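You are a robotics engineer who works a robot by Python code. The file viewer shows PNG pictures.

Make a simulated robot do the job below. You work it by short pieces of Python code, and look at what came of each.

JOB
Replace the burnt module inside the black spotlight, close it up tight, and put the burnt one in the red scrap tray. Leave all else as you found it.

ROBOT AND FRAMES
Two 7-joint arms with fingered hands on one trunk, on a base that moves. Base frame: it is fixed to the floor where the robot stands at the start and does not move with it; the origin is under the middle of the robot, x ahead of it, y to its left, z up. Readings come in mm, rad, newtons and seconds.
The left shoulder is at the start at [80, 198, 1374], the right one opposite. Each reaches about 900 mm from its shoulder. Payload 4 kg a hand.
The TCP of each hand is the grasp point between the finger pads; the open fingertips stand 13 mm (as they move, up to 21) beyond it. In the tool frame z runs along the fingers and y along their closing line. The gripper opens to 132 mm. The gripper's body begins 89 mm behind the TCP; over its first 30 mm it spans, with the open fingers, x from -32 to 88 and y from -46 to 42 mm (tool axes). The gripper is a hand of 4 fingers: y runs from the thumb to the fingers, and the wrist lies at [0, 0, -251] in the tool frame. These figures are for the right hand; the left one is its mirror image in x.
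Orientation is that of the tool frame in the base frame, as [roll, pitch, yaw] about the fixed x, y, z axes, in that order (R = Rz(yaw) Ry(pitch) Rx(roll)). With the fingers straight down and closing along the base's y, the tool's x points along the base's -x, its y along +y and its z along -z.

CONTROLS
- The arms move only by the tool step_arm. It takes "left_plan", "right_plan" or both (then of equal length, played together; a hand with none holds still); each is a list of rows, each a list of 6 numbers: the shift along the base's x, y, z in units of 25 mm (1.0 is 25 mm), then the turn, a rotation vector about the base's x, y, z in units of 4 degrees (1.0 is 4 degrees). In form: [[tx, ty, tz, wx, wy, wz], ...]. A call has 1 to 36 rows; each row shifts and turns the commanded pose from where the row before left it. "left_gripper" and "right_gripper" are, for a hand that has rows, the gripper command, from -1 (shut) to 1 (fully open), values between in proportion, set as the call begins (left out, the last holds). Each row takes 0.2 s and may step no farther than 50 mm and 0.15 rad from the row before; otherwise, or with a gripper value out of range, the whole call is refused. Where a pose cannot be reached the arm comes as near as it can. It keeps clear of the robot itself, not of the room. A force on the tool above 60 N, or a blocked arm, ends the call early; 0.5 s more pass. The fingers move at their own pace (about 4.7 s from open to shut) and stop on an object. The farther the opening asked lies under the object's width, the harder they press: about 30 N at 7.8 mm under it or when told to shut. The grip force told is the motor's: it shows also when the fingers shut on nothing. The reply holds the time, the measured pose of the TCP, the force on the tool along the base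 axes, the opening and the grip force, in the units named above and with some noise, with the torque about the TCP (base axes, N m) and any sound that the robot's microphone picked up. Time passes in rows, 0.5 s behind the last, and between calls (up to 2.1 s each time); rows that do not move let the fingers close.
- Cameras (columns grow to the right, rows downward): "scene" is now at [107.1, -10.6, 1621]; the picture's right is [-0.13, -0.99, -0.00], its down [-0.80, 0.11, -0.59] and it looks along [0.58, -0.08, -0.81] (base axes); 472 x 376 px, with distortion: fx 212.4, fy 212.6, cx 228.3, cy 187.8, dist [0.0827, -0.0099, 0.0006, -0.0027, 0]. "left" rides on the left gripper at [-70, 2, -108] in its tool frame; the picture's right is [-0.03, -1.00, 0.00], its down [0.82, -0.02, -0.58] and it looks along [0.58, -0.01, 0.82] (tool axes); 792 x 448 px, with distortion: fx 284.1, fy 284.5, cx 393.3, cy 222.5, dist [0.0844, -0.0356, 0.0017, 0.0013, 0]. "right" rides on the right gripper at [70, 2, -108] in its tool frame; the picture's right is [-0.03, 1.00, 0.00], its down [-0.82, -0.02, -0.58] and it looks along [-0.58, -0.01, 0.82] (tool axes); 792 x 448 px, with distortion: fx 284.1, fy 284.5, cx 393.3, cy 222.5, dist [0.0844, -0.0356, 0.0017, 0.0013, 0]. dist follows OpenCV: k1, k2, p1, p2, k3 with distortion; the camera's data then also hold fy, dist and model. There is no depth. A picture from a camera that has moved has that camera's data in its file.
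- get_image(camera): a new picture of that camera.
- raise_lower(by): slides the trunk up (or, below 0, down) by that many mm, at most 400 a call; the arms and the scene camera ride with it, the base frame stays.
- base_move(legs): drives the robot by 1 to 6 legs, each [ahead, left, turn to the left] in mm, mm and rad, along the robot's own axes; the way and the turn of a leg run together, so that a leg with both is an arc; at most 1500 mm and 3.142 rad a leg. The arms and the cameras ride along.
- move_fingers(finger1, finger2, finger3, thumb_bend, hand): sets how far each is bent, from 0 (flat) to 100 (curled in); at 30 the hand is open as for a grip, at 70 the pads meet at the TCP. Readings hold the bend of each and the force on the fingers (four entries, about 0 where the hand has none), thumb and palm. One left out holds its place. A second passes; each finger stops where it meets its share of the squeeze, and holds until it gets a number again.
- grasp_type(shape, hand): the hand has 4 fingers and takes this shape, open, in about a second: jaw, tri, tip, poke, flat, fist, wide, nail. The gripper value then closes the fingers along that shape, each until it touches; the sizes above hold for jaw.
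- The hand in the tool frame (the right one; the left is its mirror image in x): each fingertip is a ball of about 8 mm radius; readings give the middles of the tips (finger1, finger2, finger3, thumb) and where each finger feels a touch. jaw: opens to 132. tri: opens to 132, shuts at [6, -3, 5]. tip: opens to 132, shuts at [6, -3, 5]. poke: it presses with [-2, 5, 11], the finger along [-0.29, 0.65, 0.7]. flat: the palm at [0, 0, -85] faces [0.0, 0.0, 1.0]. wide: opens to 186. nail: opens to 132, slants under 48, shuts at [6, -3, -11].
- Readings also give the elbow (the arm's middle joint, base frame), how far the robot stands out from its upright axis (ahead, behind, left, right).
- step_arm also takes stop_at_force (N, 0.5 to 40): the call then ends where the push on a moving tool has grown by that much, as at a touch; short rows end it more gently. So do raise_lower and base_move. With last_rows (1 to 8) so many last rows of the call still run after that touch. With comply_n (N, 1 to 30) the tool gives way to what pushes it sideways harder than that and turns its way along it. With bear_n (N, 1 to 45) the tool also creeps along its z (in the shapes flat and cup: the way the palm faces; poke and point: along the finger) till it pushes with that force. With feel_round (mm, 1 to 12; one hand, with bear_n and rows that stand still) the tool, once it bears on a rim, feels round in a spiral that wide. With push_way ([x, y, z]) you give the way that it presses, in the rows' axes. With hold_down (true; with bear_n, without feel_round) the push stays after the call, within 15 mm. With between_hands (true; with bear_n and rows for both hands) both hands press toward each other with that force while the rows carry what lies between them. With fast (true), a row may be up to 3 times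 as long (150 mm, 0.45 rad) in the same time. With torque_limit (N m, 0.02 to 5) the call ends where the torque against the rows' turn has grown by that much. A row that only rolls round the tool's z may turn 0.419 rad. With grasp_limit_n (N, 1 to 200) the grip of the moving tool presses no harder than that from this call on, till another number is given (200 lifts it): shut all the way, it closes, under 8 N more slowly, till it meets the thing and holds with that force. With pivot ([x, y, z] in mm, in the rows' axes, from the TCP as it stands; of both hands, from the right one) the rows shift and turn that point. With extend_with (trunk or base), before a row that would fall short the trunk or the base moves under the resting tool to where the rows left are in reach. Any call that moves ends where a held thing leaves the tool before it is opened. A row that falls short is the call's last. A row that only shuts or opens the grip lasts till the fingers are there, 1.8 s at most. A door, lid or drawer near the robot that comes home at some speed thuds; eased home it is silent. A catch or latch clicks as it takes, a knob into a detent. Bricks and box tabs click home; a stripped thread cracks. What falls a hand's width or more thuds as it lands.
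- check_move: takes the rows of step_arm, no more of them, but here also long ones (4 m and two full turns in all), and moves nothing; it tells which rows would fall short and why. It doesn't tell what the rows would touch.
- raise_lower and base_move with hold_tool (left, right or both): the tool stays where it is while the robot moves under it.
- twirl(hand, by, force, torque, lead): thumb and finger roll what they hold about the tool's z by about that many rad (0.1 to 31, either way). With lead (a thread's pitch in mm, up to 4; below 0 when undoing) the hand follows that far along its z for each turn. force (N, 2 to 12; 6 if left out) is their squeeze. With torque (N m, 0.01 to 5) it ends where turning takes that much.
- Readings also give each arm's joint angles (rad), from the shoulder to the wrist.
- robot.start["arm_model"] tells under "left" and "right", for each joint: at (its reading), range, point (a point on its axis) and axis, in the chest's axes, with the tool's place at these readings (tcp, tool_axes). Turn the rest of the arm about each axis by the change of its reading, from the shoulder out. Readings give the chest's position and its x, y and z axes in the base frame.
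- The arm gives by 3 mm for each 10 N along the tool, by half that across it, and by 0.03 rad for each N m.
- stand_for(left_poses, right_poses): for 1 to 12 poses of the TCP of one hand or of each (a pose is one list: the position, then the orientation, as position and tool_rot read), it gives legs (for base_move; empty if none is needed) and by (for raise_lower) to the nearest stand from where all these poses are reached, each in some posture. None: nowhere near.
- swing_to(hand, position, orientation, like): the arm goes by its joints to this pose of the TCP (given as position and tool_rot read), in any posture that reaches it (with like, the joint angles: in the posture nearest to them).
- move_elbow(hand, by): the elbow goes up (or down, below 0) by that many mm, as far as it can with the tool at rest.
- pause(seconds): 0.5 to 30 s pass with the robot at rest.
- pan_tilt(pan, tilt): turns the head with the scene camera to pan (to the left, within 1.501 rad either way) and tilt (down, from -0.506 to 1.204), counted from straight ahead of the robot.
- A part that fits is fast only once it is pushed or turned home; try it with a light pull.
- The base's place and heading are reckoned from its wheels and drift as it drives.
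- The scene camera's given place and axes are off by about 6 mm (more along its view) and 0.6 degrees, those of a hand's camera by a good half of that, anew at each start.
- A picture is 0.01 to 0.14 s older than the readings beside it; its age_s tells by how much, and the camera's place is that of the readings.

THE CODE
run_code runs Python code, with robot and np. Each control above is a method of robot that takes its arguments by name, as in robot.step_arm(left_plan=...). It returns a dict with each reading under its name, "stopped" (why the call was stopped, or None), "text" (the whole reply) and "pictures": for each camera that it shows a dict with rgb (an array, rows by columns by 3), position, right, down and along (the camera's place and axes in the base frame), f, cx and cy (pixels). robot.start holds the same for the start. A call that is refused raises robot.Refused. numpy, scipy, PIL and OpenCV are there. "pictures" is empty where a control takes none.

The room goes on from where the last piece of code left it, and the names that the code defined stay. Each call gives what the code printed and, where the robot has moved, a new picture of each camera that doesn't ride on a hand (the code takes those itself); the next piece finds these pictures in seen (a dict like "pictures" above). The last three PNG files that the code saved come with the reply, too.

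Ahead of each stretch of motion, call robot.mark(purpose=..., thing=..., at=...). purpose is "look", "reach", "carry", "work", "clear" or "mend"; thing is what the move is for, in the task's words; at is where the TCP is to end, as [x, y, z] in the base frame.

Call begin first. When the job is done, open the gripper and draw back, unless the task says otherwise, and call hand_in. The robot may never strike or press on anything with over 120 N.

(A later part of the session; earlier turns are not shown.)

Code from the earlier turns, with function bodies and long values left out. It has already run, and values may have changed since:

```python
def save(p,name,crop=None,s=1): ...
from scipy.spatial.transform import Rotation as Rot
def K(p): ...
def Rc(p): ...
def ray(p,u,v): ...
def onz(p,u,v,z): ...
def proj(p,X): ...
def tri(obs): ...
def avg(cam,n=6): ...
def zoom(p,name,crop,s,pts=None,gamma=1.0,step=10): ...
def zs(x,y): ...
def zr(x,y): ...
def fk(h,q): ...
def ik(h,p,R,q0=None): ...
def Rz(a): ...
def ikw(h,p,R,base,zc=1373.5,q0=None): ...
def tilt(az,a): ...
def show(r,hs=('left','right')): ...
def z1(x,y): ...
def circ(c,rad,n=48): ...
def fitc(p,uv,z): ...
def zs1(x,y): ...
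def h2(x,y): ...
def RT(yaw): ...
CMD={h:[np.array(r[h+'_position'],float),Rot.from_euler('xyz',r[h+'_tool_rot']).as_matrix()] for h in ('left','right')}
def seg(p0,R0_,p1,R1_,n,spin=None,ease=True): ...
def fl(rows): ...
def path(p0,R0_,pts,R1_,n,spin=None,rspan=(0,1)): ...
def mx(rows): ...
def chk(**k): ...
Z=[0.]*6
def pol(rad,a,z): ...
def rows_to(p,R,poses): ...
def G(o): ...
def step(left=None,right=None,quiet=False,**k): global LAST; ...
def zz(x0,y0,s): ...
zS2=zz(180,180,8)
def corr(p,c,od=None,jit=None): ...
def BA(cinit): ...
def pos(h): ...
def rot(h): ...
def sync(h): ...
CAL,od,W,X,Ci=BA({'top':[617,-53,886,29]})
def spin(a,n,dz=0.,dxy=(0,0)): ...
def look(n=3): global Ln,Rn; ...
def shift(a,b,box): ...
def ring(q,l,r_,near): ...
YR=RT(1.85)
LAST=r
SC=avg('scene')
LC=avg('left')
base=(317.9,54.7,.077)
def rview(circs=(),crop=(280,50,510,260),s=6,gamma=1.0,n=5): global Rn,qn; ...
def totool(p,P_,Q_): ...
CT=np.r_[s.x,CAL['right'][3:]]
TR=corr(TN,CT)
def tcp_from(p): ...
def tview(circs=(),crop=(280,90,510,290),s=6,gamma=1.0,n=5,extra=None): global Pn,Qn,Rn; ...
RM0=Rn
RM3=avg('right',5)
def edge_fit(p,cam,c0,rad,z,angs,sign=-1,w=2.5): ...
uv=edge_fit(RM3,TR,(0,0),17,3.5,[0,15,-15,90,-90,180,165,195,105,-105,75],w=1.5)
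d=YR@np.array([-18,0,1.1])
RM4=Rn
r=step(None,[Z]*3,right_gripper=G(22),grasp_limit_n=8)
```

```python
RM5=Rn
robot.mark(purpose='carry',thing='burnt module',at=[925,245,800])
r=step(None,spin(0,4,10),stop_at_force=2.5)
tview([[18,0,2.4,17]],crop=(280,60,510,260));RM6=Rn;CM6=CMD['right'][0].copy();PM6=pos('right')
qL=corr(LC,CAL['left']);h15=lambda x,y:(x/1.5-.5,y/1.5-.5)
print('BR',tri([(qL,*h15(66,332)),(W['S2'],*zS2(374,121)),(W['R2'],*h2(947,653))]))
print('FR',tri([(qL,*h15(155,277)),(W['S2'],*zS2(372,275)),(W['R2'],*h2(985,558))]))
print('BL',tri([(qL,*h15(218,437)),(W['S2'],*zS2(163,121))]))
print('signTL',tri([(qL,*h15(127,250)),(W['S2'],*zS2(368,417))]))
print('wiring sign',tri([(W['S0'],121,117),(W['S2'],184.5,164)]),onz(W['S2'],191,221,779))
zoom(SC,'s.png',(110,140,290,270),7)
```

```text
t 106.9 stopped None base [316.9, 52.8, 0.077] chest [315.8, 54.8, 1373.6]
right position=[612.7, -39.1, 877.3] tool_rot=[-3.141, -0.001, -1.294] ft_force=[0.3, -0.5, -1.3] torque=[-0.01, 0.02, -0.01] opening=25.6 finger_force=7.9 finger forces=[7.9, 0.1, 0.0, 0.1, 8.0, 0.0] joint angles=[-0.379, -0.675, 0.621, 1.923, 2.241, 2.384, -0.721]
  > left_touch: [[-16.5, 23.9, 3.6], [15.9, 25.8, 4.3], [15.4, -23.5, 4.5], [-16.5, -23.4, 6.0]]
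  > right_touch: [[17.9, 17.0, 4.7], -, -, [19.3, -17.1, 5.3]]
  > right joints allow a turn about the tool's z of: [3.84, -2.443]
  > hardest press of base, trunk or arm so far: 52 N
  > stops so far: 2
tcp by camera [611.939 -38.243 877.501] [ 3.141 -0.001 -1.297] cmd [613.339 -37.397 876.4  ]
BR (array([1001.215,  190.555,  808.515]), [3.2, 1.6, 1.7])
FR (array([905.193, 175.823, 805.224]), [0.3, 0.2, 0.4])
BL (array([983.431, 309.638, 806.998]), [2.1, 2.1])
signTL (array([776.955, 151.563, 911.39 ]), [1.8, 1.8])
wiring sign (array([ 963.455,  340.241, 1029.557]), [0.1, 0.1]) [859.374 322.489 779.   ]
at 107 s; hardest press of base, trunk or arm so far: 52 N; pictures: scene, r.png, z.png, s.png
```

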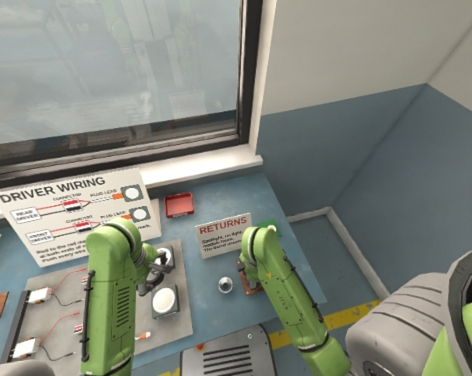

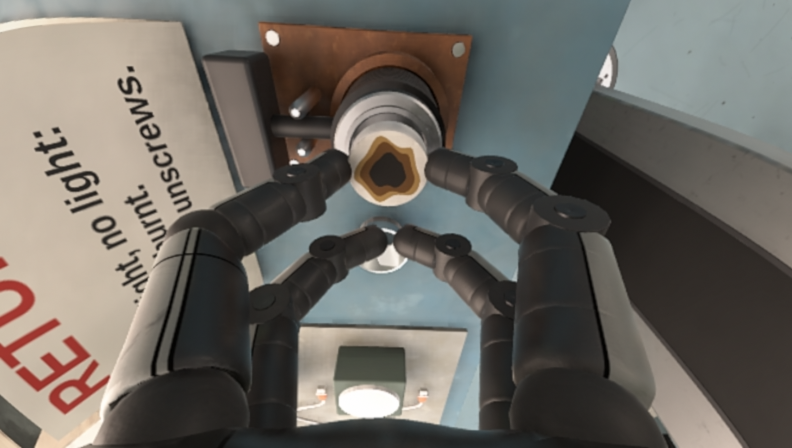

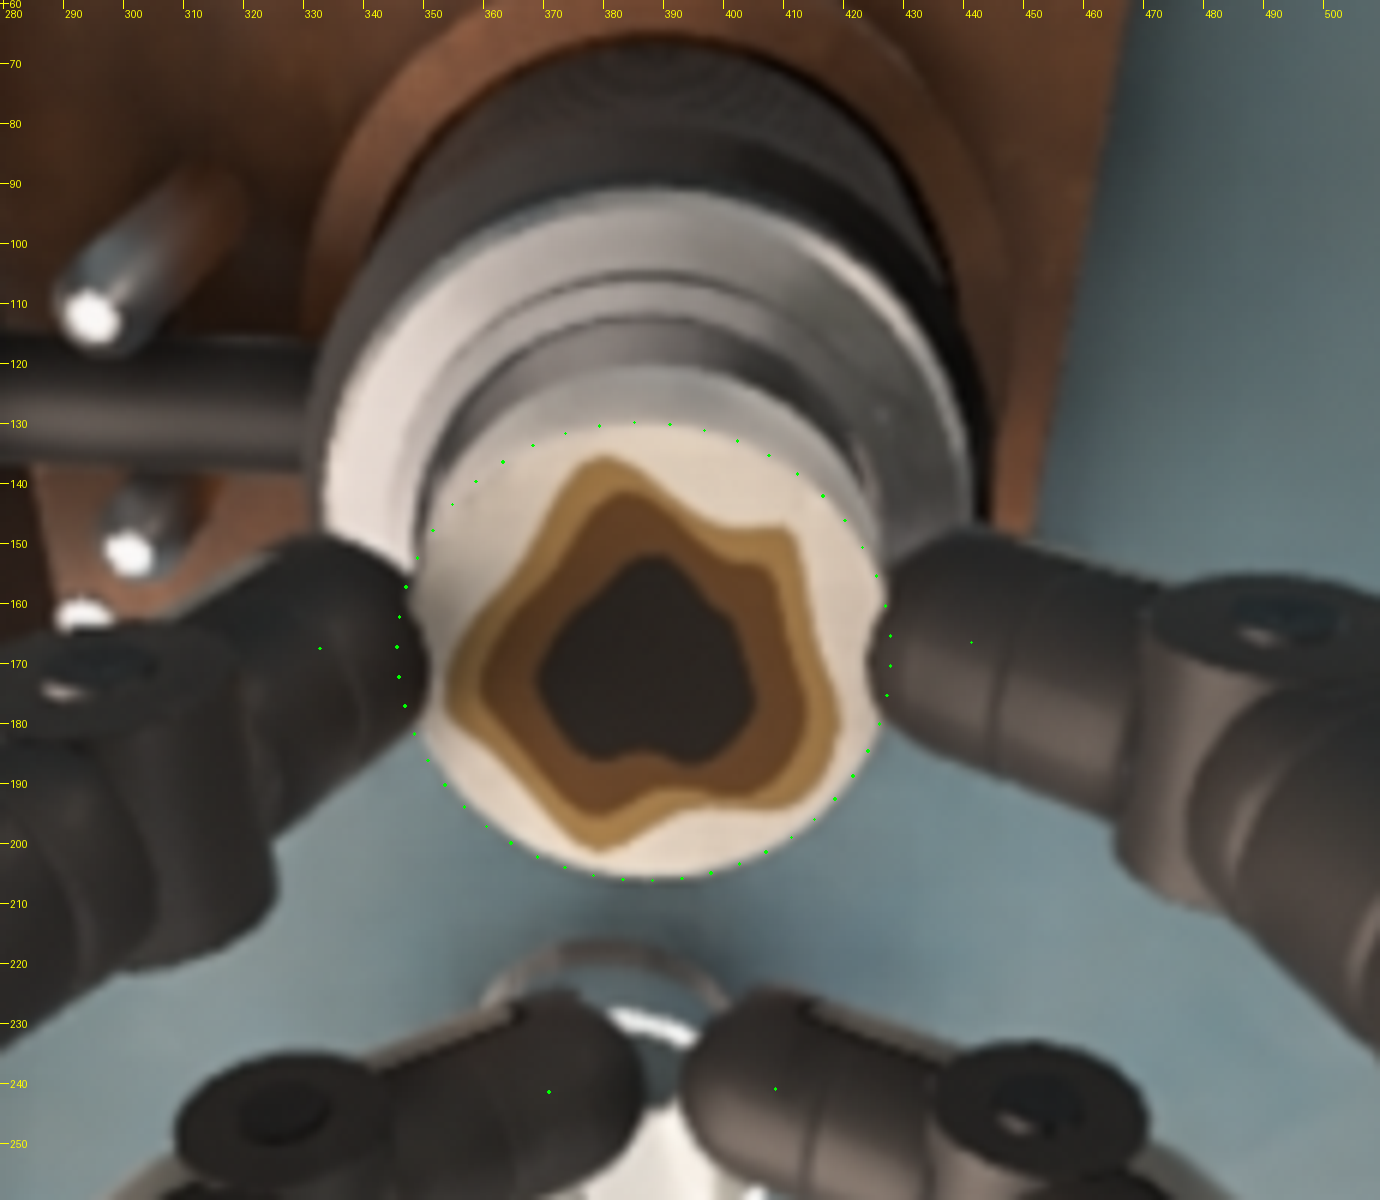

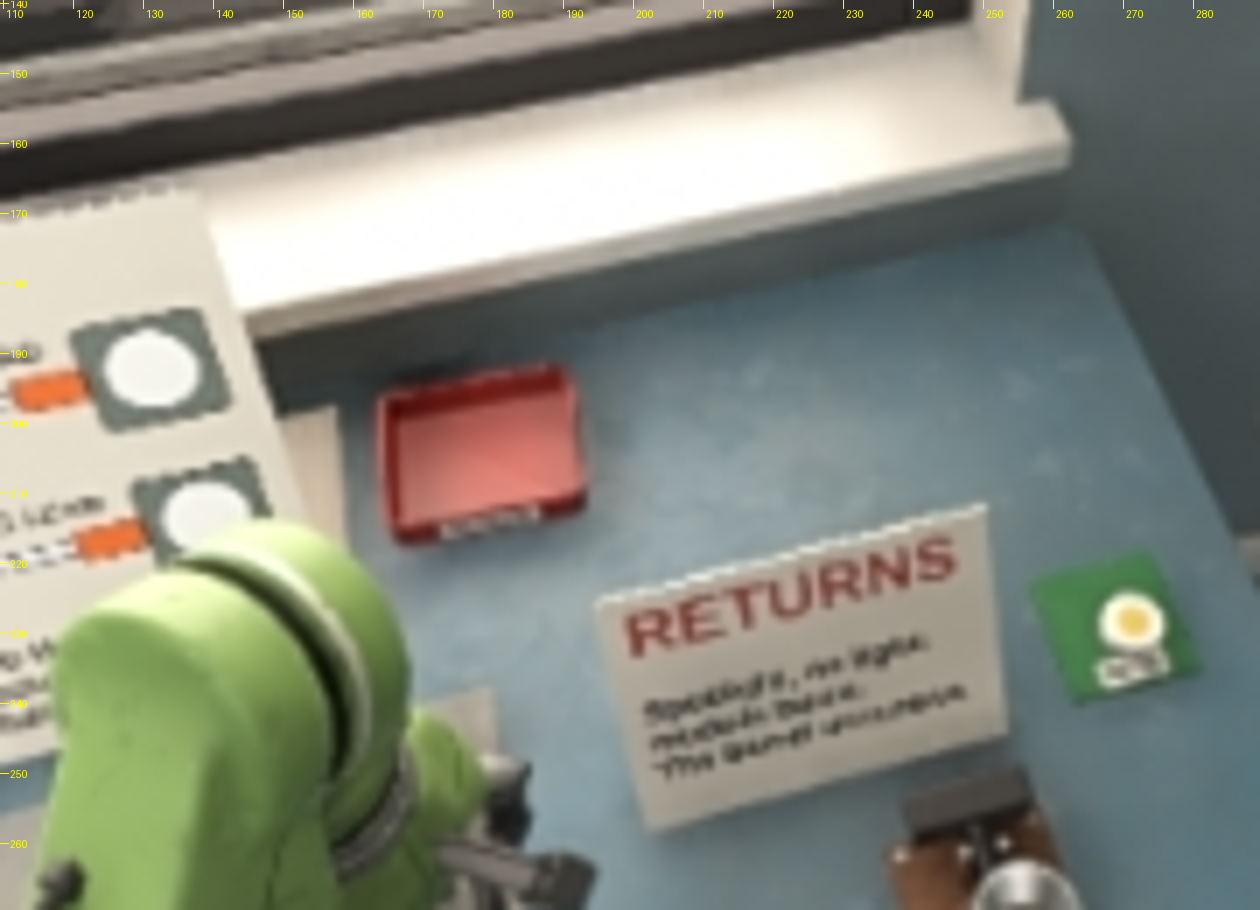

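```python
for tl in (0.35,0.42,0.5):
    RTR=tilt(.5,tl)@RT(.4)
    rp=path(*CMD['right'],[[630,-22,915],[720,60,958],[840,165,955],[925,232,880]],RTR,26,rspan=(0.05,1))
    rp2=path([925,232,880],RTR,[[934,238,812]],RTR,6)
    print(tl,mx(rp),chk(right_plan=rp+rp2),ikw('right',[934,238,812],RTR,base,q0=LAST['right_joint angles']))
```

```text
0.35 (np.float64(24.0), np.float64(0.078)) every row is in reach (array([-0.564,  0.934, -0.144,  0.449,  2.8  ,  1.045,  1.561]), np.float64(0.041493483370736946))
0.42 (np.float64(24.0), np.float64(0.079)) every row is in reach (array([-0.568,  0.76 , -0.053,  0.628,  2.777,  1.077,  1.558]), np.float64(0.015223502095733246))
0.5 (np.float64(24.0), np.float64(0.08)) every row is in reach (array([-0.573,  0.644, -0.004,  0.738,  2.772,  1.035,  1.584]), np.float64(0.010843074652314783))
at 107 s; hardest press of base, trunk or arm so far: 52 N; pictures: scene
```

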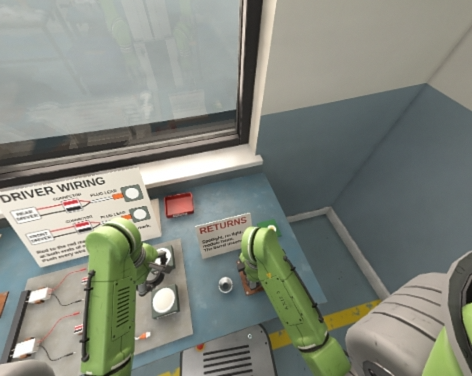

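```python
from scipy.spatial import cKDTree
def quad(a,b,c,n=30):
    a,b,c=map(np.array,(a,b,c));s,t=np.meshgrid(np.linspace(0,1,n),np.linspace(0,1,n));return a+np.outer(s,b-a)+np.outer(t,c-a)
OBS=cKDTree(np.vstack([quad([740,-70,780],[698,135,780],[817,-54,914]),quad([820,-54,780],[817,-54,914],[845,-49,780]),quad([778,152,780],[777,152,914],[805,157,780]),quad([830,316,779],[965,342,1030],[790,510,779])]))
HP=np.array([[x,y,z] for x in(-32,0,40) for y in(-50,0,50) for z in(-89,-120,-160)]+[[88,y,z] for y in(-30,0,30) for z in(-89,-130)]+[[x,y,z] for x in(-30,35) for y,z in((-32,14),(0,14),(32,14),(-55,-11),(55,-11),(-66,-45),(66,-45))],float)
def clear(rows,h='right'):
    p,R=CMD[h];out=[]
    for a in rows:
        p=p+25*np.array(a[:3]);R=Rot.from_rotvec(np.radians(4*np.array(a[3:]))).as_matrix()@R
        out.append(int(OBS.query(HP@R.T+p)[0].min()))
    return out
RTR=tilt(.5,.38)@RT(.35)
rp=path(*CMD['right'],[[630,-22,915],[720,60,962],[840,170,958],[930,235,870]],RTR,24,rspan=(0.05,.92))
rp2=path([930,235,870],RTR,[[934,238,810]],RTR,6)
cl=clear(rp+rp2);c=chk(right_plan=rp+rp2);print(mx(rp),cl,c)
if c.startswith('every') and min(cl)>=25:
    r=step(None,rp)
    Rn=avg('right',4);q=corr(Rn,CT)
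    zoom(Rn,'r.png',(200,60,600,400),3,pts=proj(q,[[1001,190.5,808],[905,176,807],[983,310,807],[943,243,782]]),step=20)
```

```text
(np.float64(27.0), np.float64(0.096)) [107, 109, 111, 109, 102, 93, 82, 71, 55, 43, 41, 30, 27, 24, 21, 26, 35, 50, 66, 54, 38, 29, 28, 31, 31, 31, 22, 19, 20, 21] every row is in reach
at 107 s; hardest press of base, trunk or arm so far: 52 N; pictures: scene
```

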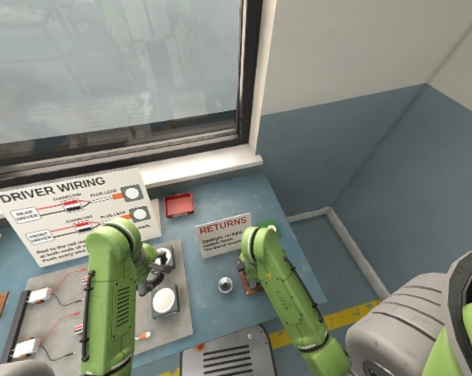

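```python
RTR=tilt(.42,.39)@RT(.25)
rp=path(*CMD['right'],[[630,-22,920],[720,60,975],[840,168,972],[930,232,870]],RTR,24,rspan=(0.05,.92))
rp2=path([930,232,870],RTR,[[937,237,810]],RTR,6)
cl=clear(rp+rp2);c=chk(right_plan=rp+rp2);print(mx(rp),cl,c)
d,i=OBS.query(HP@RTR.T+[937,237,815]);print(HP[d.argmin()],OBS.data[i[d.argmin()]])
if c.startswith('every') and min(cl[:24])>=25:
    r=step(None,rp)
    Rn=avg('right',4);q=corr(Rn,CT)
    zoom(Rn,'r.png',(200,60,600,400),3,pts=proj(q,[[1001,190.5,808],[905,176,807],[983,310,807],[943,243,782]]),step=20)
```

```text
(np.float64(28.1), np.float64(0.102)) [108, 110, 113, 112, 107, 99, 90, 79, 66, 56, 53, 43, 40, 37, 35, 37, 43, 54, 69, 58, 40, 28, 24, 27, 27, 27, 19, 17, 19, 20] every row is in reach
[  88.  -30. -130.] [804.103 157.    900.138]
at 107 s; hardest press of base, trunk or arm so far: 52 N; pictures: scene
```

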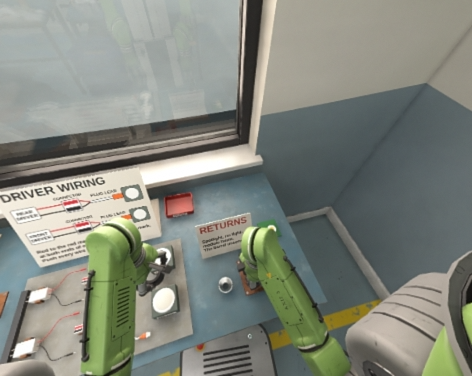

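```python
r=step(None,rp)
Rn=avg('right',4);q=corr(Rn,CT)
zoom(Rn,'r.png',(150,20,650,400),3,pts=proj(q,[[1001,190.5,808],[905,176,807],[983,310,807],[943,243,782]]),step=20)
```

```text
t 112.9 stopped None base [316.9, 52.8, 0.077] chest [319.2, 56.0, 1377.3]
right position=[930.0, 230.8, 869.6] tool_rot=[3.072, 0.381, -2.902] ft_force=[1.0, 0.4, 0.1] torque=[0.04, 0.01, -0.04] opening=25.9 finger_force=8.2 finger forces=[8.3, 0.0, 0.0, 0.0, 8.1, 0.0] joint angles=[-0.572, 0.688, -0.061, 0.967, 2.639, 1.44, 1.571]
  > left_touch: [[-15.8, 24.8, 3.4], [15.5, 25.5, 5.1], [16.2, -24.4, 3.1], [-15.9, -23.6, 5.0]]
  > right_touch: [[18.2, 17.7, 4.9], -, -, [19.6, -17.5, 4.8]]
  > right joints allow a turn about the tool's z of: [1.396, -4.538]
  > hardest press of base, trunk or arm so far: 52 N
  > stops so far: 2
at 113 s; hardest press of base, trunk or arm so far: 52 N; pictures: scene, r.png
```

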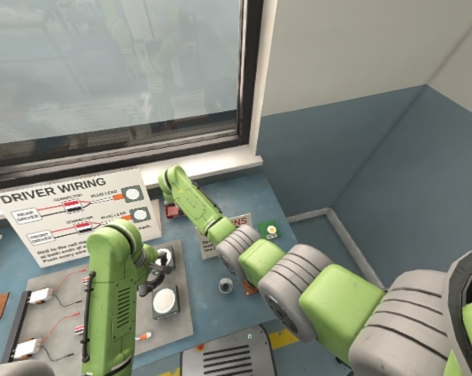

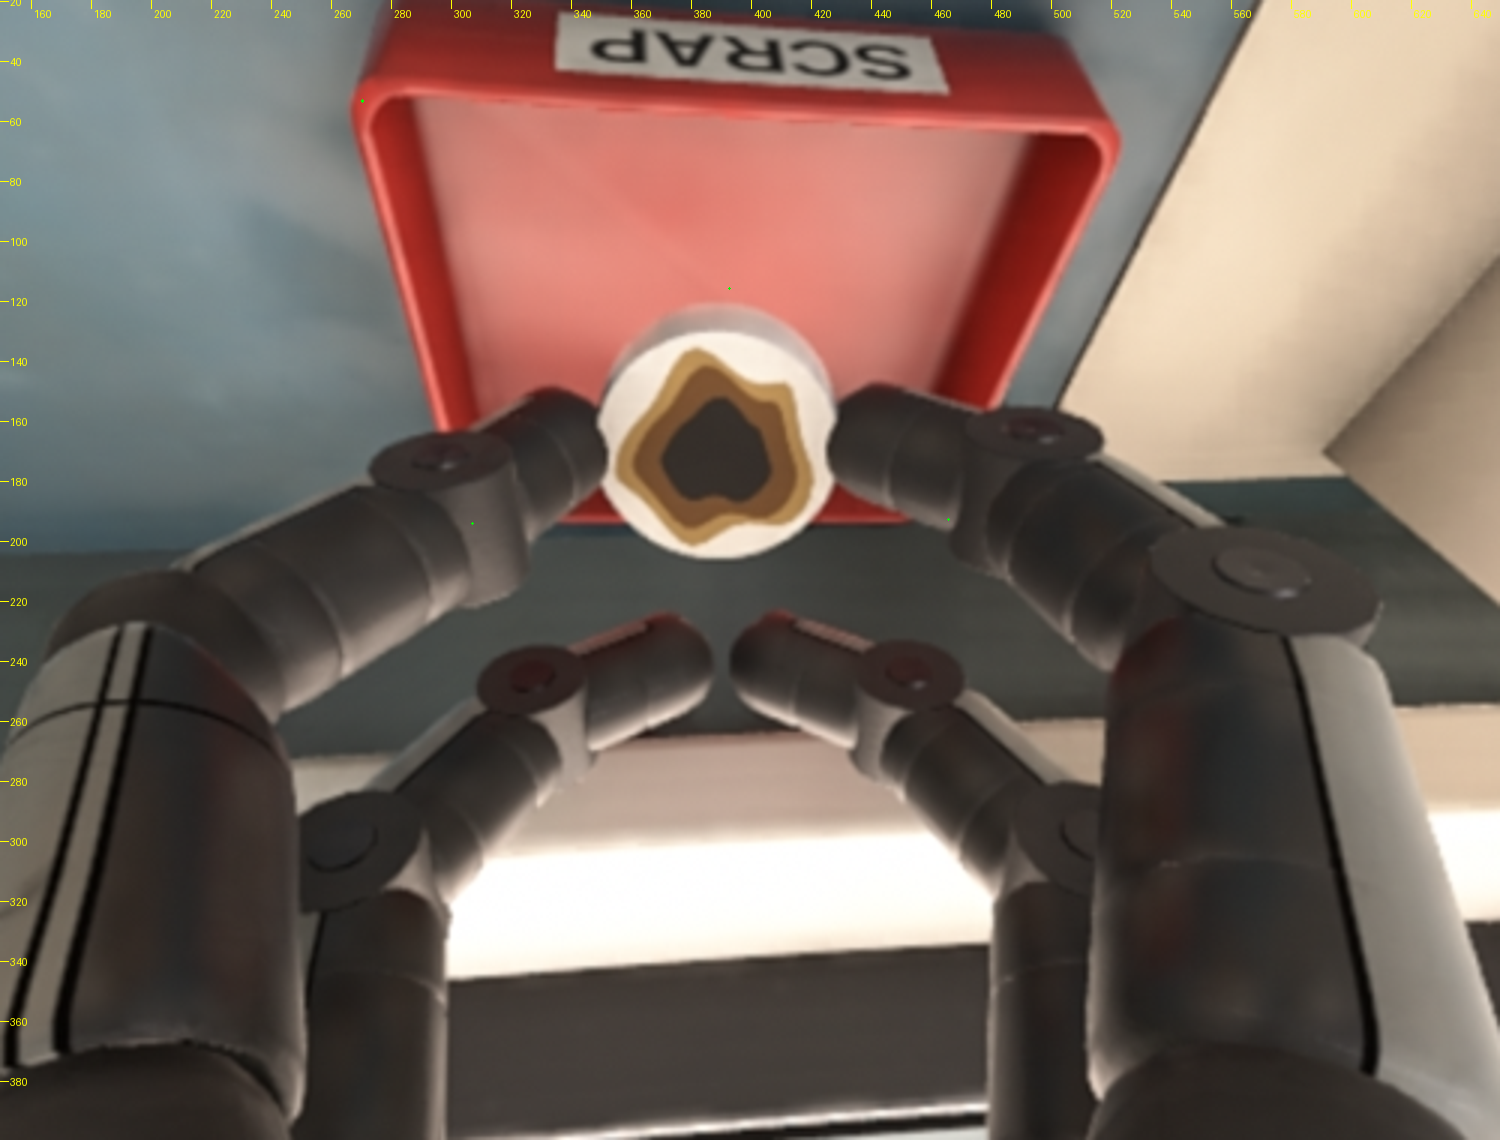

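```python
r=step(None,path(*CMD['right'],[[938,240,810]],RTR,8),stop_at_force=2.5)
if pos('right')[2]<816:
    robot.mark(purpose='clear',thing='burnt module',at=[932,232,880])
    r=step(None,[Z],right_gripper=G(44),quiet=True);print(r['stopped'],r['right_opening'],r['right_finger forces'])
Rn=avg('right',4);save(Rn,'r.png',None,1.5)
```

```text
t 115.9 stopped None base [316.9, 52.8, 0.077] chest [319.3, 57.3, 1374.4]
right position=[937.0, 239.4, 811.7] tool_rot=[3.07, 0.378, -2.902] ft_force=[0.0, -0.2, 1.0] torque=[0.01, 0.03, -0.01] opening=26.2 finger_force=7.8 finger forces=[8.6, 0.0, 0.0, 0.1, 8.1, 0.0] joint angles=[-0.576, 0.916, -0.202, 0.557, 2.752, 1.047, 1.742]
  > left_touch: [[-15.9, 24.3, 4.5], [15.6, 25.2, 4.9], [15.7, -24.2, 3.7], [-15.8, -23.5, 5.0]]
  > right_touch: [[18.2, 17.5, 4.8], -, -, [18.1, -16.1, 4.8]]
  > right joints allow a turn about the tool's z of: [1.222, -4.887]
  > hardest press of base, trunk or arm so far: 52 N
  > stops so far: 2
None 43.0 [0.0, 0.0, 0.0, 0.0, 0.1, 0.0]
at 118 s; hardest press of base, trunk or arm so far: 52 N; pictures: scene, r.png
```

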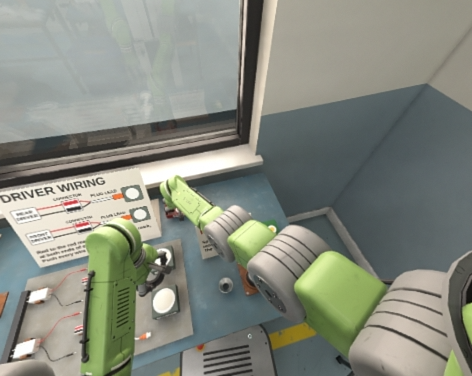

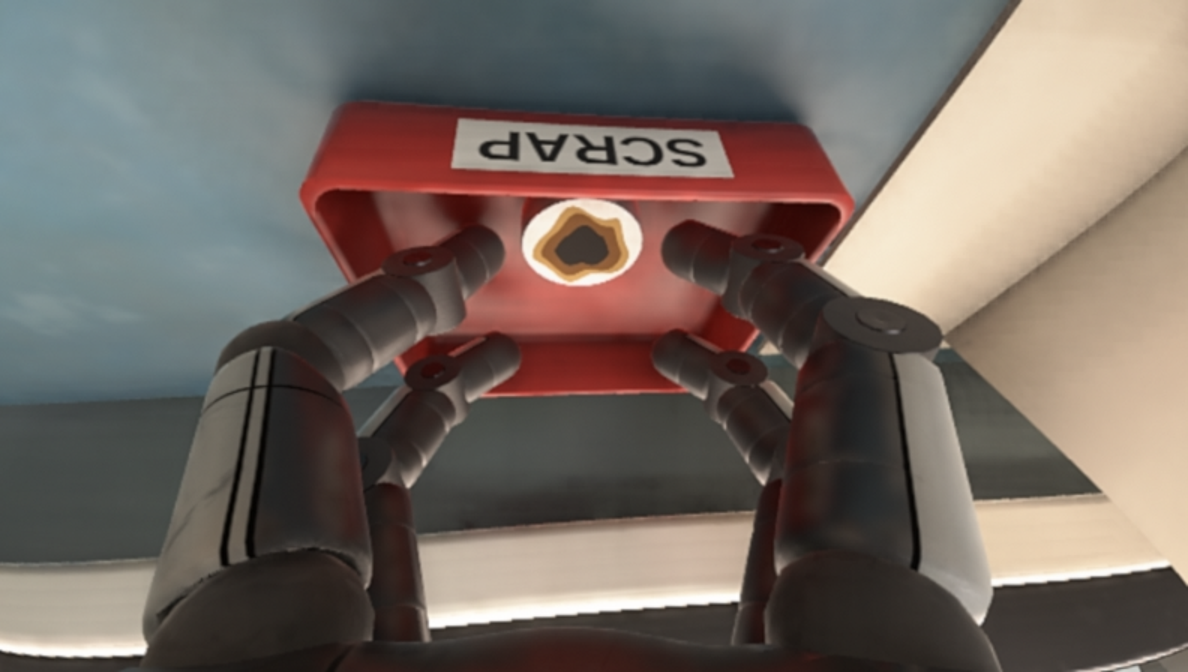

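```python
OBS=cKDTree(np.vstack([quad([740,-70,780],[698,135,780],[817,-54,914]),quad([740,-70,783],[698,135,783],[870,-43,783]),quad([830,316,779],[965,342,1030],[790,510,779])]))
rp=path(*CMD['right'],[[933,231,870],[905,180,945],[868,10,962],[806,-134,925],[793.6,-135.5,828]],YR,28,rspan=(0.12,.7))
cl=clear(rp);c=chk(right_plan=rp+fl(spin(0,2,-31)));print(mx(rp),cl,c)
if c.startswith('every') and min(cl[3:])>=24:
    robot.mark(purpose='reach',thing='new module',at=[793.6,-135.5,798])
    r=step(None,rp)
    tview([[18,0,32,17]],crop=(280,40,510,240))
```

```text
(np.float64(33.3), np.float64(0.131)) [35, 37, 42, 40, 42, 51, 65, 84, 85, 70, 62, 56, 52, 45, 39, 33, 31, 29, 24, 37, 42, 43, 44, 45, 45, 45, 43, 40] every row is in reach
t 124.4 stopped None base [316.9, 52.8, 0.077] chest [317.5, 55.3, 1378.1]
right position=[792.5, -135.1, 828.1] tool_rot=[-3.14, 0.0, -1.296] ft_force=[0.8, 0.0, 0.1] torque=[0.01, 0.0, 0.0] opening=43.1 finger_force=0.0 finger forces=[0.0, 0.0, 0.1, 0.0, 0.0, 0.0] joint angles=[0.077, -0.148, 0.539, 1.332, 2.407, 2.129, -1.009]
  > left_touch: [[-16.6, 23.5, 4.1], [15.8, 25.3, 4.9], [15.9, -24.0, 4.3], [-16.0, -22.6, 4.7]]
  > right joints allow a turn about the tool's z of: [4.014, -2.094]
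  > hardest press of base, trunk or arm so far: 52 N
  > stops so far: 2
tcp by camera [ 791.346 -136.425  829.702] [-3.139 -0.001 -1.298] cmd [ 793.6 -135.5  828. ]
at 124 s; hardest press of base, trunk or arm so far: 52 N; pictures: scene, r.png, z.png
```

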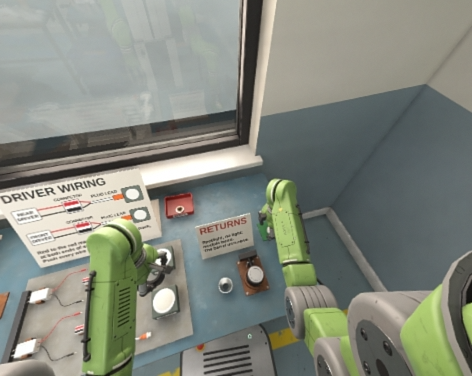

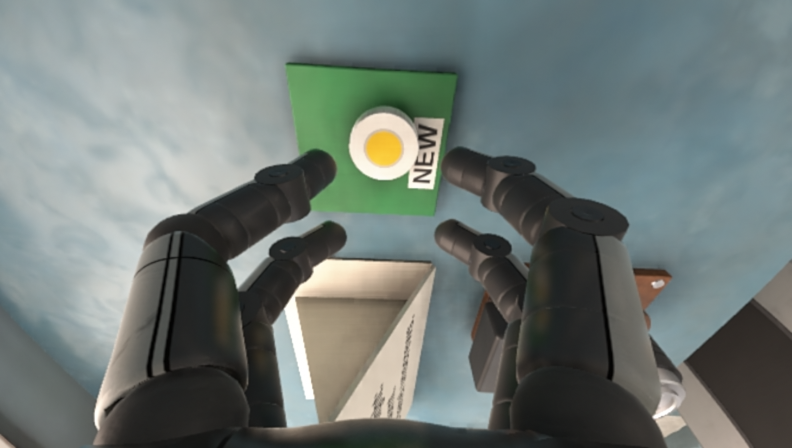

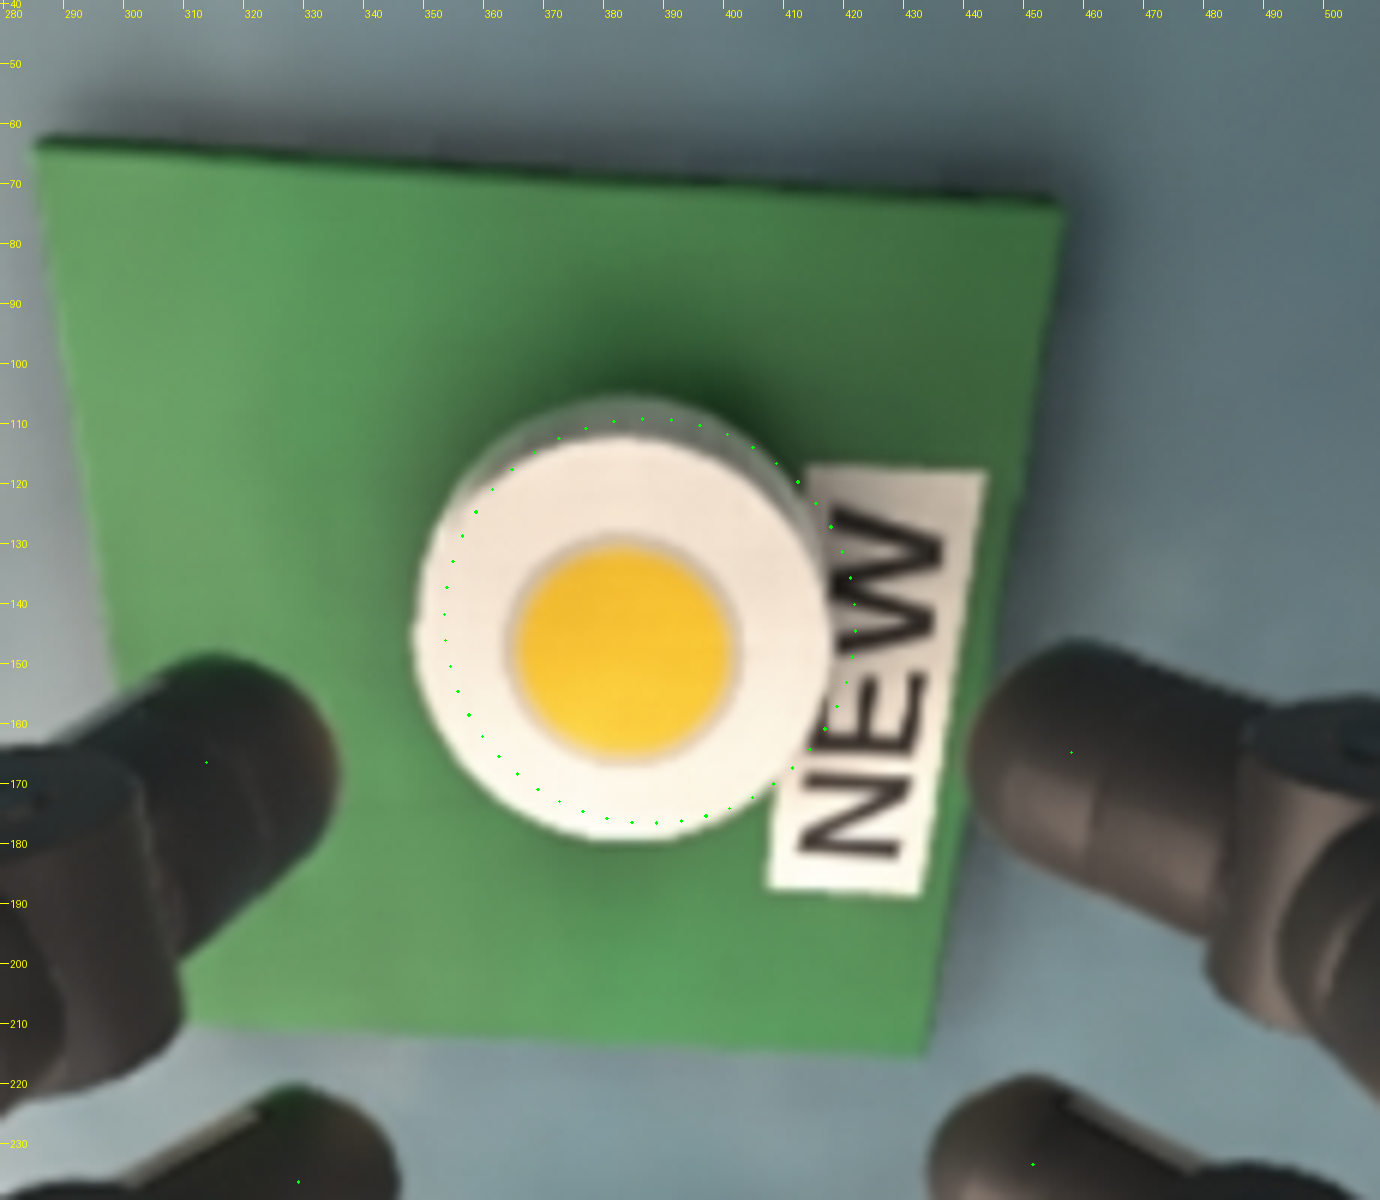

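```python
RN0=Rn
uv4=edge_fit(RM4,TR,(18.2,-.5),17,2.4,[0,20,-20,40,-40,60,-60,80,180,170,190],w=1.2)
for z in (1.4,2.4,3.4): print('burnt',z,fitc(TR,uv4,z))
uv0=edge_fit(RM0,TR,(.3,.5),17,25,[0,20,-20,40,-40,60,80,90,180,170,190,160,200],w=1.2)
print('burnt0',fitc(TR,uv0,25))
uv=edge_fit(RN0,TR,(16.6,-2.2),17,32,[0,20,-20,40,-40,-80,-100,-120,-140,-160,180,160,140],w=1.5)
for z in (30,31,32,33): print('new',z,fitc(TR,uv,z))
```

```text
burnt 1.4 (array([18.8, -0.4]), np.float64(16.9), np.float64(0.22))
burnt 2.4 (array([18.3, -0.4]), np.float64(17.1), np.float64(0.22))
burnt 3.4 (array([17.8, -0.5]), np.float64(17.2), np.float64(0.22))
burnt0 (array([0.2, 0.4]), np.float64(16.9), np.float64(0.06))
new 30 (array([17.2, -2.2]), np.float64(17.0), np.float64(0.07))
new 31 (array([16.8, -2.3]), np.float64(17.1), np.float64(0.07))
new 32 (array([16.5, -2.3]), np.float64(17.2), np.float64(0.07))
new 33 (array([16.1, -2.4]), np.float64(17.4), np.float64(0.07))
at 124 s; hardest press of base, trunk or arm so far: 52 N; pictures: none, as the robot has not moved
```

```python
d=YR@np.array([-1.1,-2.2,27.3])
r=step(None,path(*CMD['right'],[CMD['right'][0]+d],YR,5),stop_at_force=2.5)
tview([[18,0,2.4,17]],crop=(280,70,510,270))
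uv=edge_fit(Rn,TR,(18,0),17,2.7,[0,20,-20,40,-40,-80,-100,-120,-140,-160,180,160,140],w=1.8)
for z in (1.4,2.4,3.4,4.4): print('new',z,fitc(TR,uv,z))
```

```text
t 126.1 stopped None base [316.9, 52.8, 0.077] chest [317.4, 55.3, 1378.2]
right position=[794.6, -135.2, 801.6] tool_rot=[-3.14, 0.0, -1.296] ft_force=[0.2, 0.2, 0.7] torque=[-0.03, -0.01, 0.0] opening=43.1 finger_force=0.1 finger forces=[0.0, 0.0, 0.0, 0.0, 0.1, 0.0] joint angles=[0.073, -0.11, 0.469, 1.286, 2.471, 2.014, -0.941]
  > left_touch: [[-15.6, 24.0, 3.7], [16.4, 24.3, 4.1], [15.9, -24.0, 3.2], [-16.4, -22.9, 5.2]]
  > right joints allow a turn about the tool's z of: [4.014, -2.094]
  > hardest press of base, trunk or arm so far: 52 N
  > stops so far: 2
tcp by camera [ 792.892 -134.108  802.181] [-3.138 -0.003 -1.297] cmd [ 795.412 -133.836  800.7  ]
new 1.4 (array([18.6, -0.3]), np.float64(16.7), np.float64(0.05))
new 2.4 (array([18.1, -0.3]), np.float64(16.8), np.float64(0.05))
new 3.4 (array([17.7, -0.4]), np.float64(17.0), np.float64(0.05))
new 4.4 (array([17.2, -0.4]), np.float64(17.1), np.float64(0.05))
at 126 s; hardest press of base, trunk or arm so far: 52 N; pictures: scene, r.png, z.png
```

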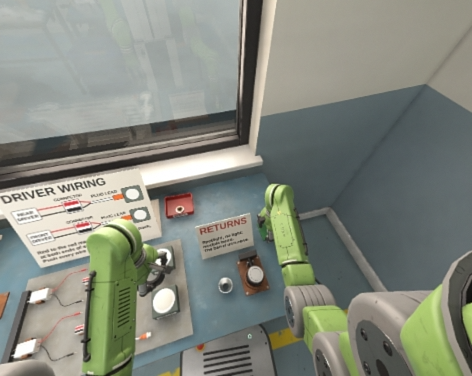

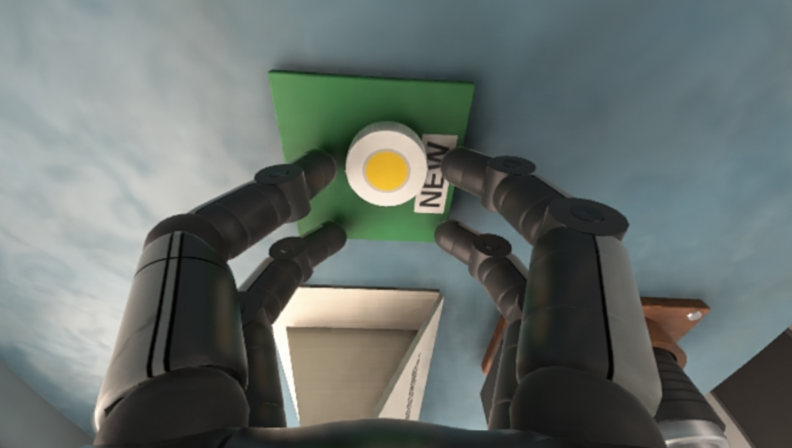

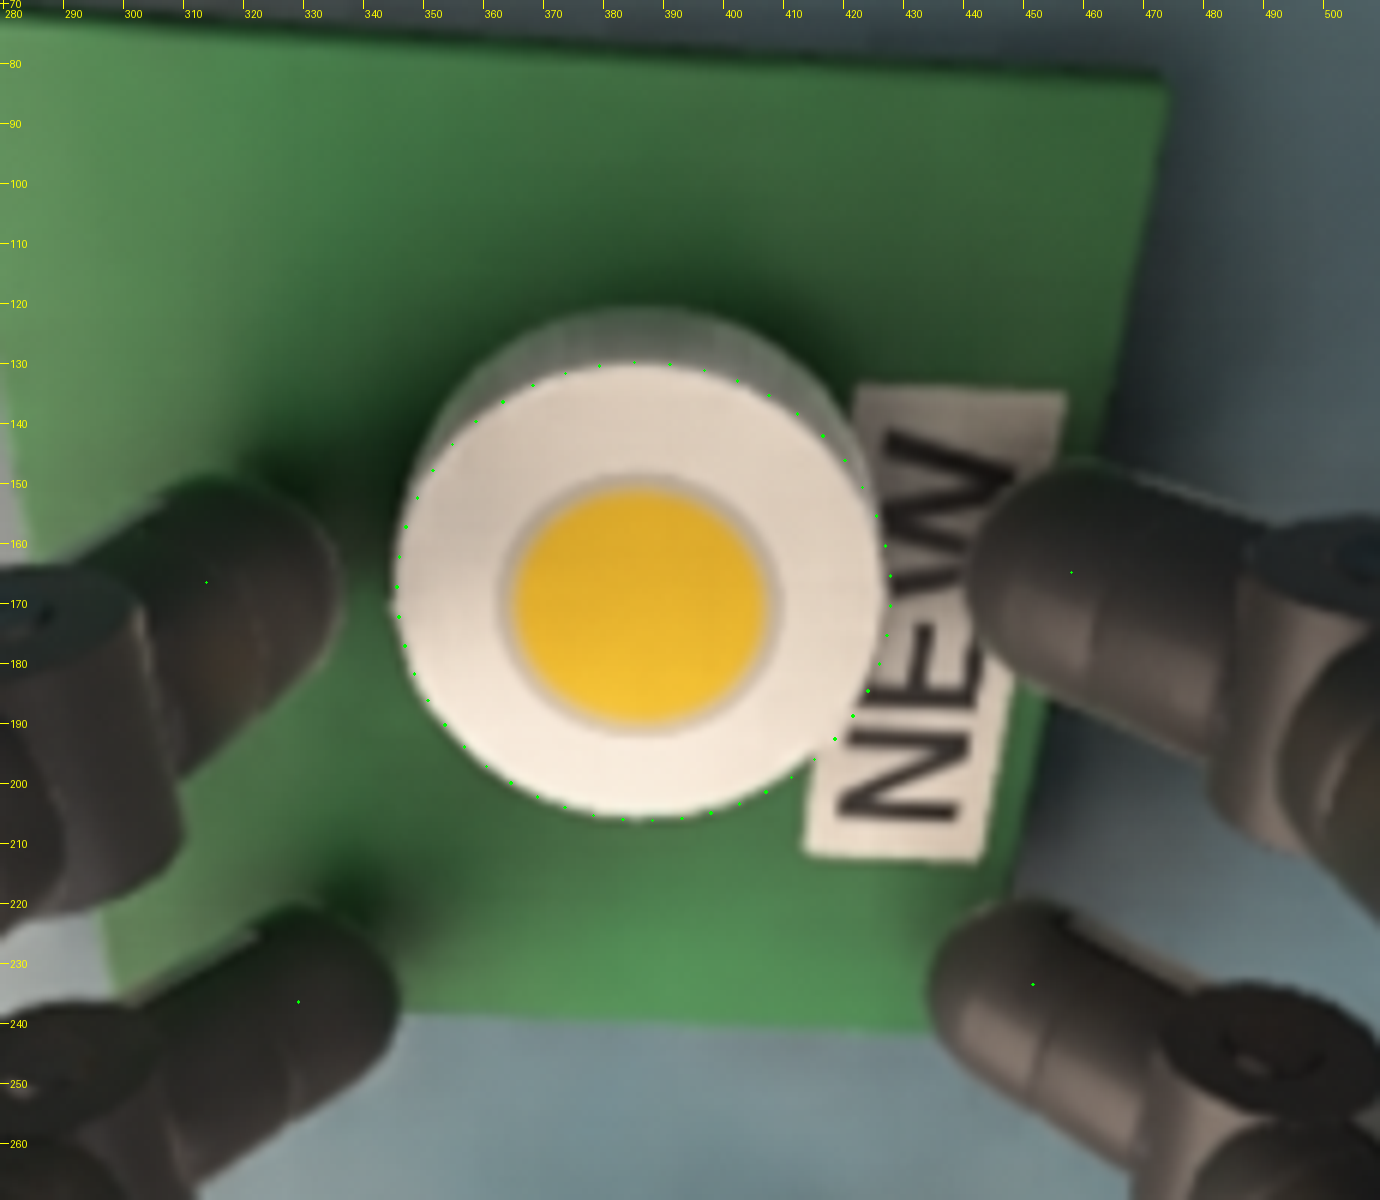

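```python
d=YR@np.array([-.2,-.4,.7])
r=step(None,[list(d/25)+[0,0,0]]+[Z]*4,right_gripper=G(22),grasp_limit_n=8);print(r['right_fingertips'])
ff=r['right_finger forces']
if ff[0]>5 and ff[4]>5:
    robot.mark(purpose='carry',thing='new module',at=[613,-38,866])
    r=step(None,spin(0,3,15),quiet=True);print(r['stopped'],r['right_finger forces'],r['right_ft_force'])
tview([[18,0,2.4,17]],crop=(280,70,510,270))
```

```text
t 128.2 stopped None base [316.9, 52.8, 0.077] chest [317.5, 55.3, 1378.1]
right position=[794.6, -134.1, 799.8] tool_rot=[-3.14, 0.0, -1.296] ft_force=[0.7, -0.6, -0.3] torque=[-0.02, 0.01, 0.0] opening=26.6 finger_force=8.2 finger forces=[7.7, 0.1, 0.1, 0.0, 7.6, 0.0] joint angles=[0.073, -0.105, 0.466, 1.283, 2.473, 2.009, -0.939]
  > left_mean force: [-0.07, 0.0, -0.82]
  > left_touch: [[-16.6, 24.4, 3.5], [16.0, 24.6, 4.6], [15.6, -24.5, 3.8], [-16.3, -22.8, 4.9]]
  > right_mean force: [0.15, -0.13, 0.1]
  > right_touch: [[17.3, 17.4, 4.7], -, -, [19.6, -17.0, 5.0]]
  > right joints allow a turn about the tool's z of: [4.014, -2.094]
  > hardest press of base, trunk or arm so far: 52 N
  > stops so far: 2
[[18.1, 23.0, 5.0], [-18.0, 9.3, 1.4], [-17.7, -8.5, 1.3], [18.9, -23.1, 4.4]]
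None [7.6, 0.0, 0.1, 0.0, 7.6, 0.1] [0.4, 0.9, -0.1]
tcp by camera [ 793.593 -133.662  816.824] [-3.138  0.    -1.295] cmd [ 795.741 -133.534  815.   ]
at 129 s; hardest press of base, trunk or arm so far: 52 N; pictures: scene, r.png, z.png
```

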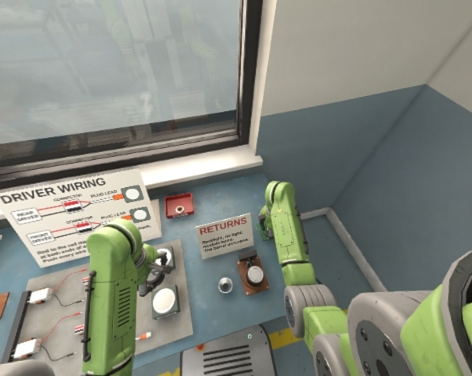

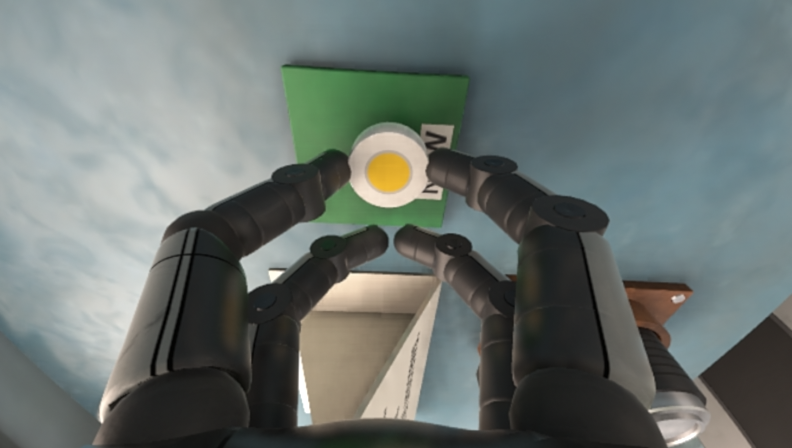

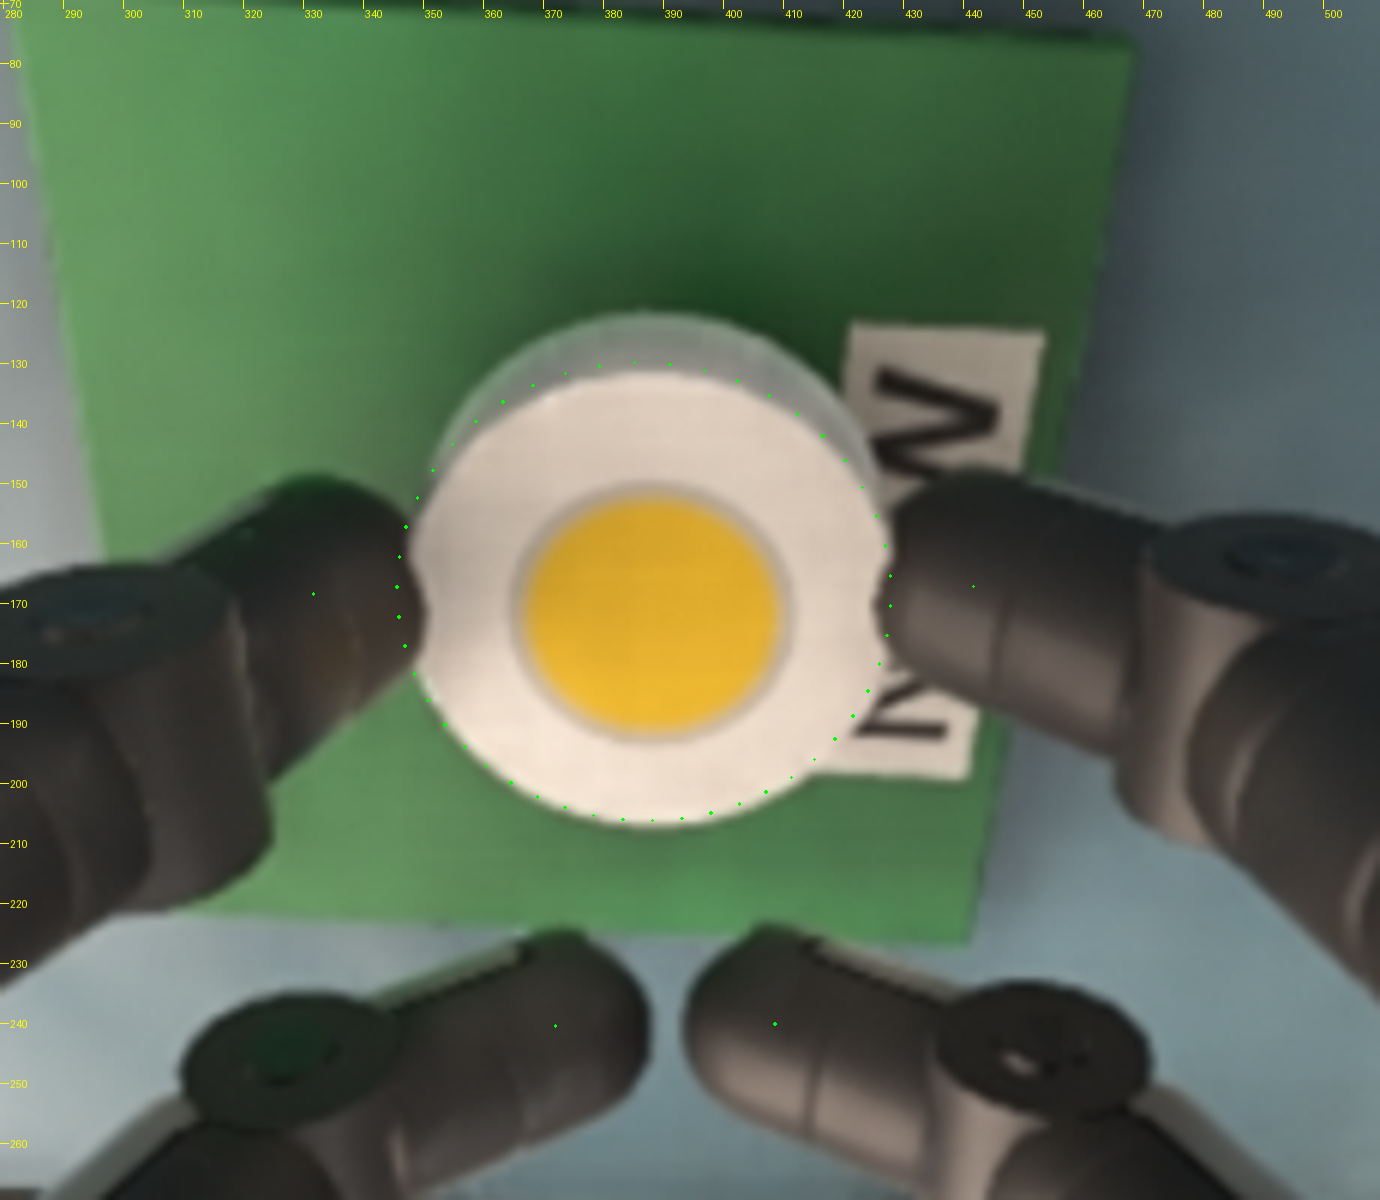

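```python
RN1=Rn
rp=path(*CMD['right'],[[775,-136,860],[700,-95,886],CM6],YR,16)
cl=clear(rp);c=chk(right_plan=rp);print(mx(rp),cl,c)
if c.startswith('every') and min(cl)>=24:
    r=step(None,rp)
    tview([[18,0,2.4,17]],crop=(280,60,510,260))
    print(shift(RM6,Rn,(335,84,440,116)),shift(RM6,Rn,(256,25,290,55)),shift(RM6,Rn,(445,35,475,65)))
```

```text
(np.float64(22.4), np.float64(0.0)) [39, 40, 43, 38, 33, 25, 26, 40, 53, 65, 74, 82, 90, 97, 102, 106] every row is in reach
t 133.2 stopped None base [316.9, 52.8, 0.077] chest [317.5, 55.4, 1377.2]
right position=[612.9, -39.2, 878.5] tool_rot=[-3.138, 0.0, -1.296] ft_force=[-0.2, 0.2, 0.1] torque=[0.02, -0.03, -0.01] opening=26.6 finger_force=8.3 finger forces=[7.5, 0.1, 0.0, 0.0, 7.5, 0.0] joint angles=[-0.377, -0.693, 0.639, 1.906, 2.267, 2.346, -0.693]
  > left_touch: [[-15.6, 23.5, 3.8], [15.7, 24.8, 4.5], [16.6, -24.2, 4.2], [-16.1, -23.3, 6.0]]
  > right_touch: [[17.3, 17.9, 5.3], -, -, [18.9, -17.5, 4.6]]
  > right joints allow a turn about the tool's z of: [3.84, -2.443]
  > hardest press of base, trunk or arm so far: 52 N
  > stops so far: 2
tcp by camera [612.073 -38.893 879.042] [-3.139 -0.002 -1.298] cmd [613.339 -37.397 876.4  ]
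(array([-0.58,  1.4 ]), 0.996) (array([0.53, 1.24]), 0.998) (array([-0.35,  1.48]), 0.988)
at 133 s; hardest press of base, trunk or arm so far: 52 N; pictures: scene, r.png, z.png
```

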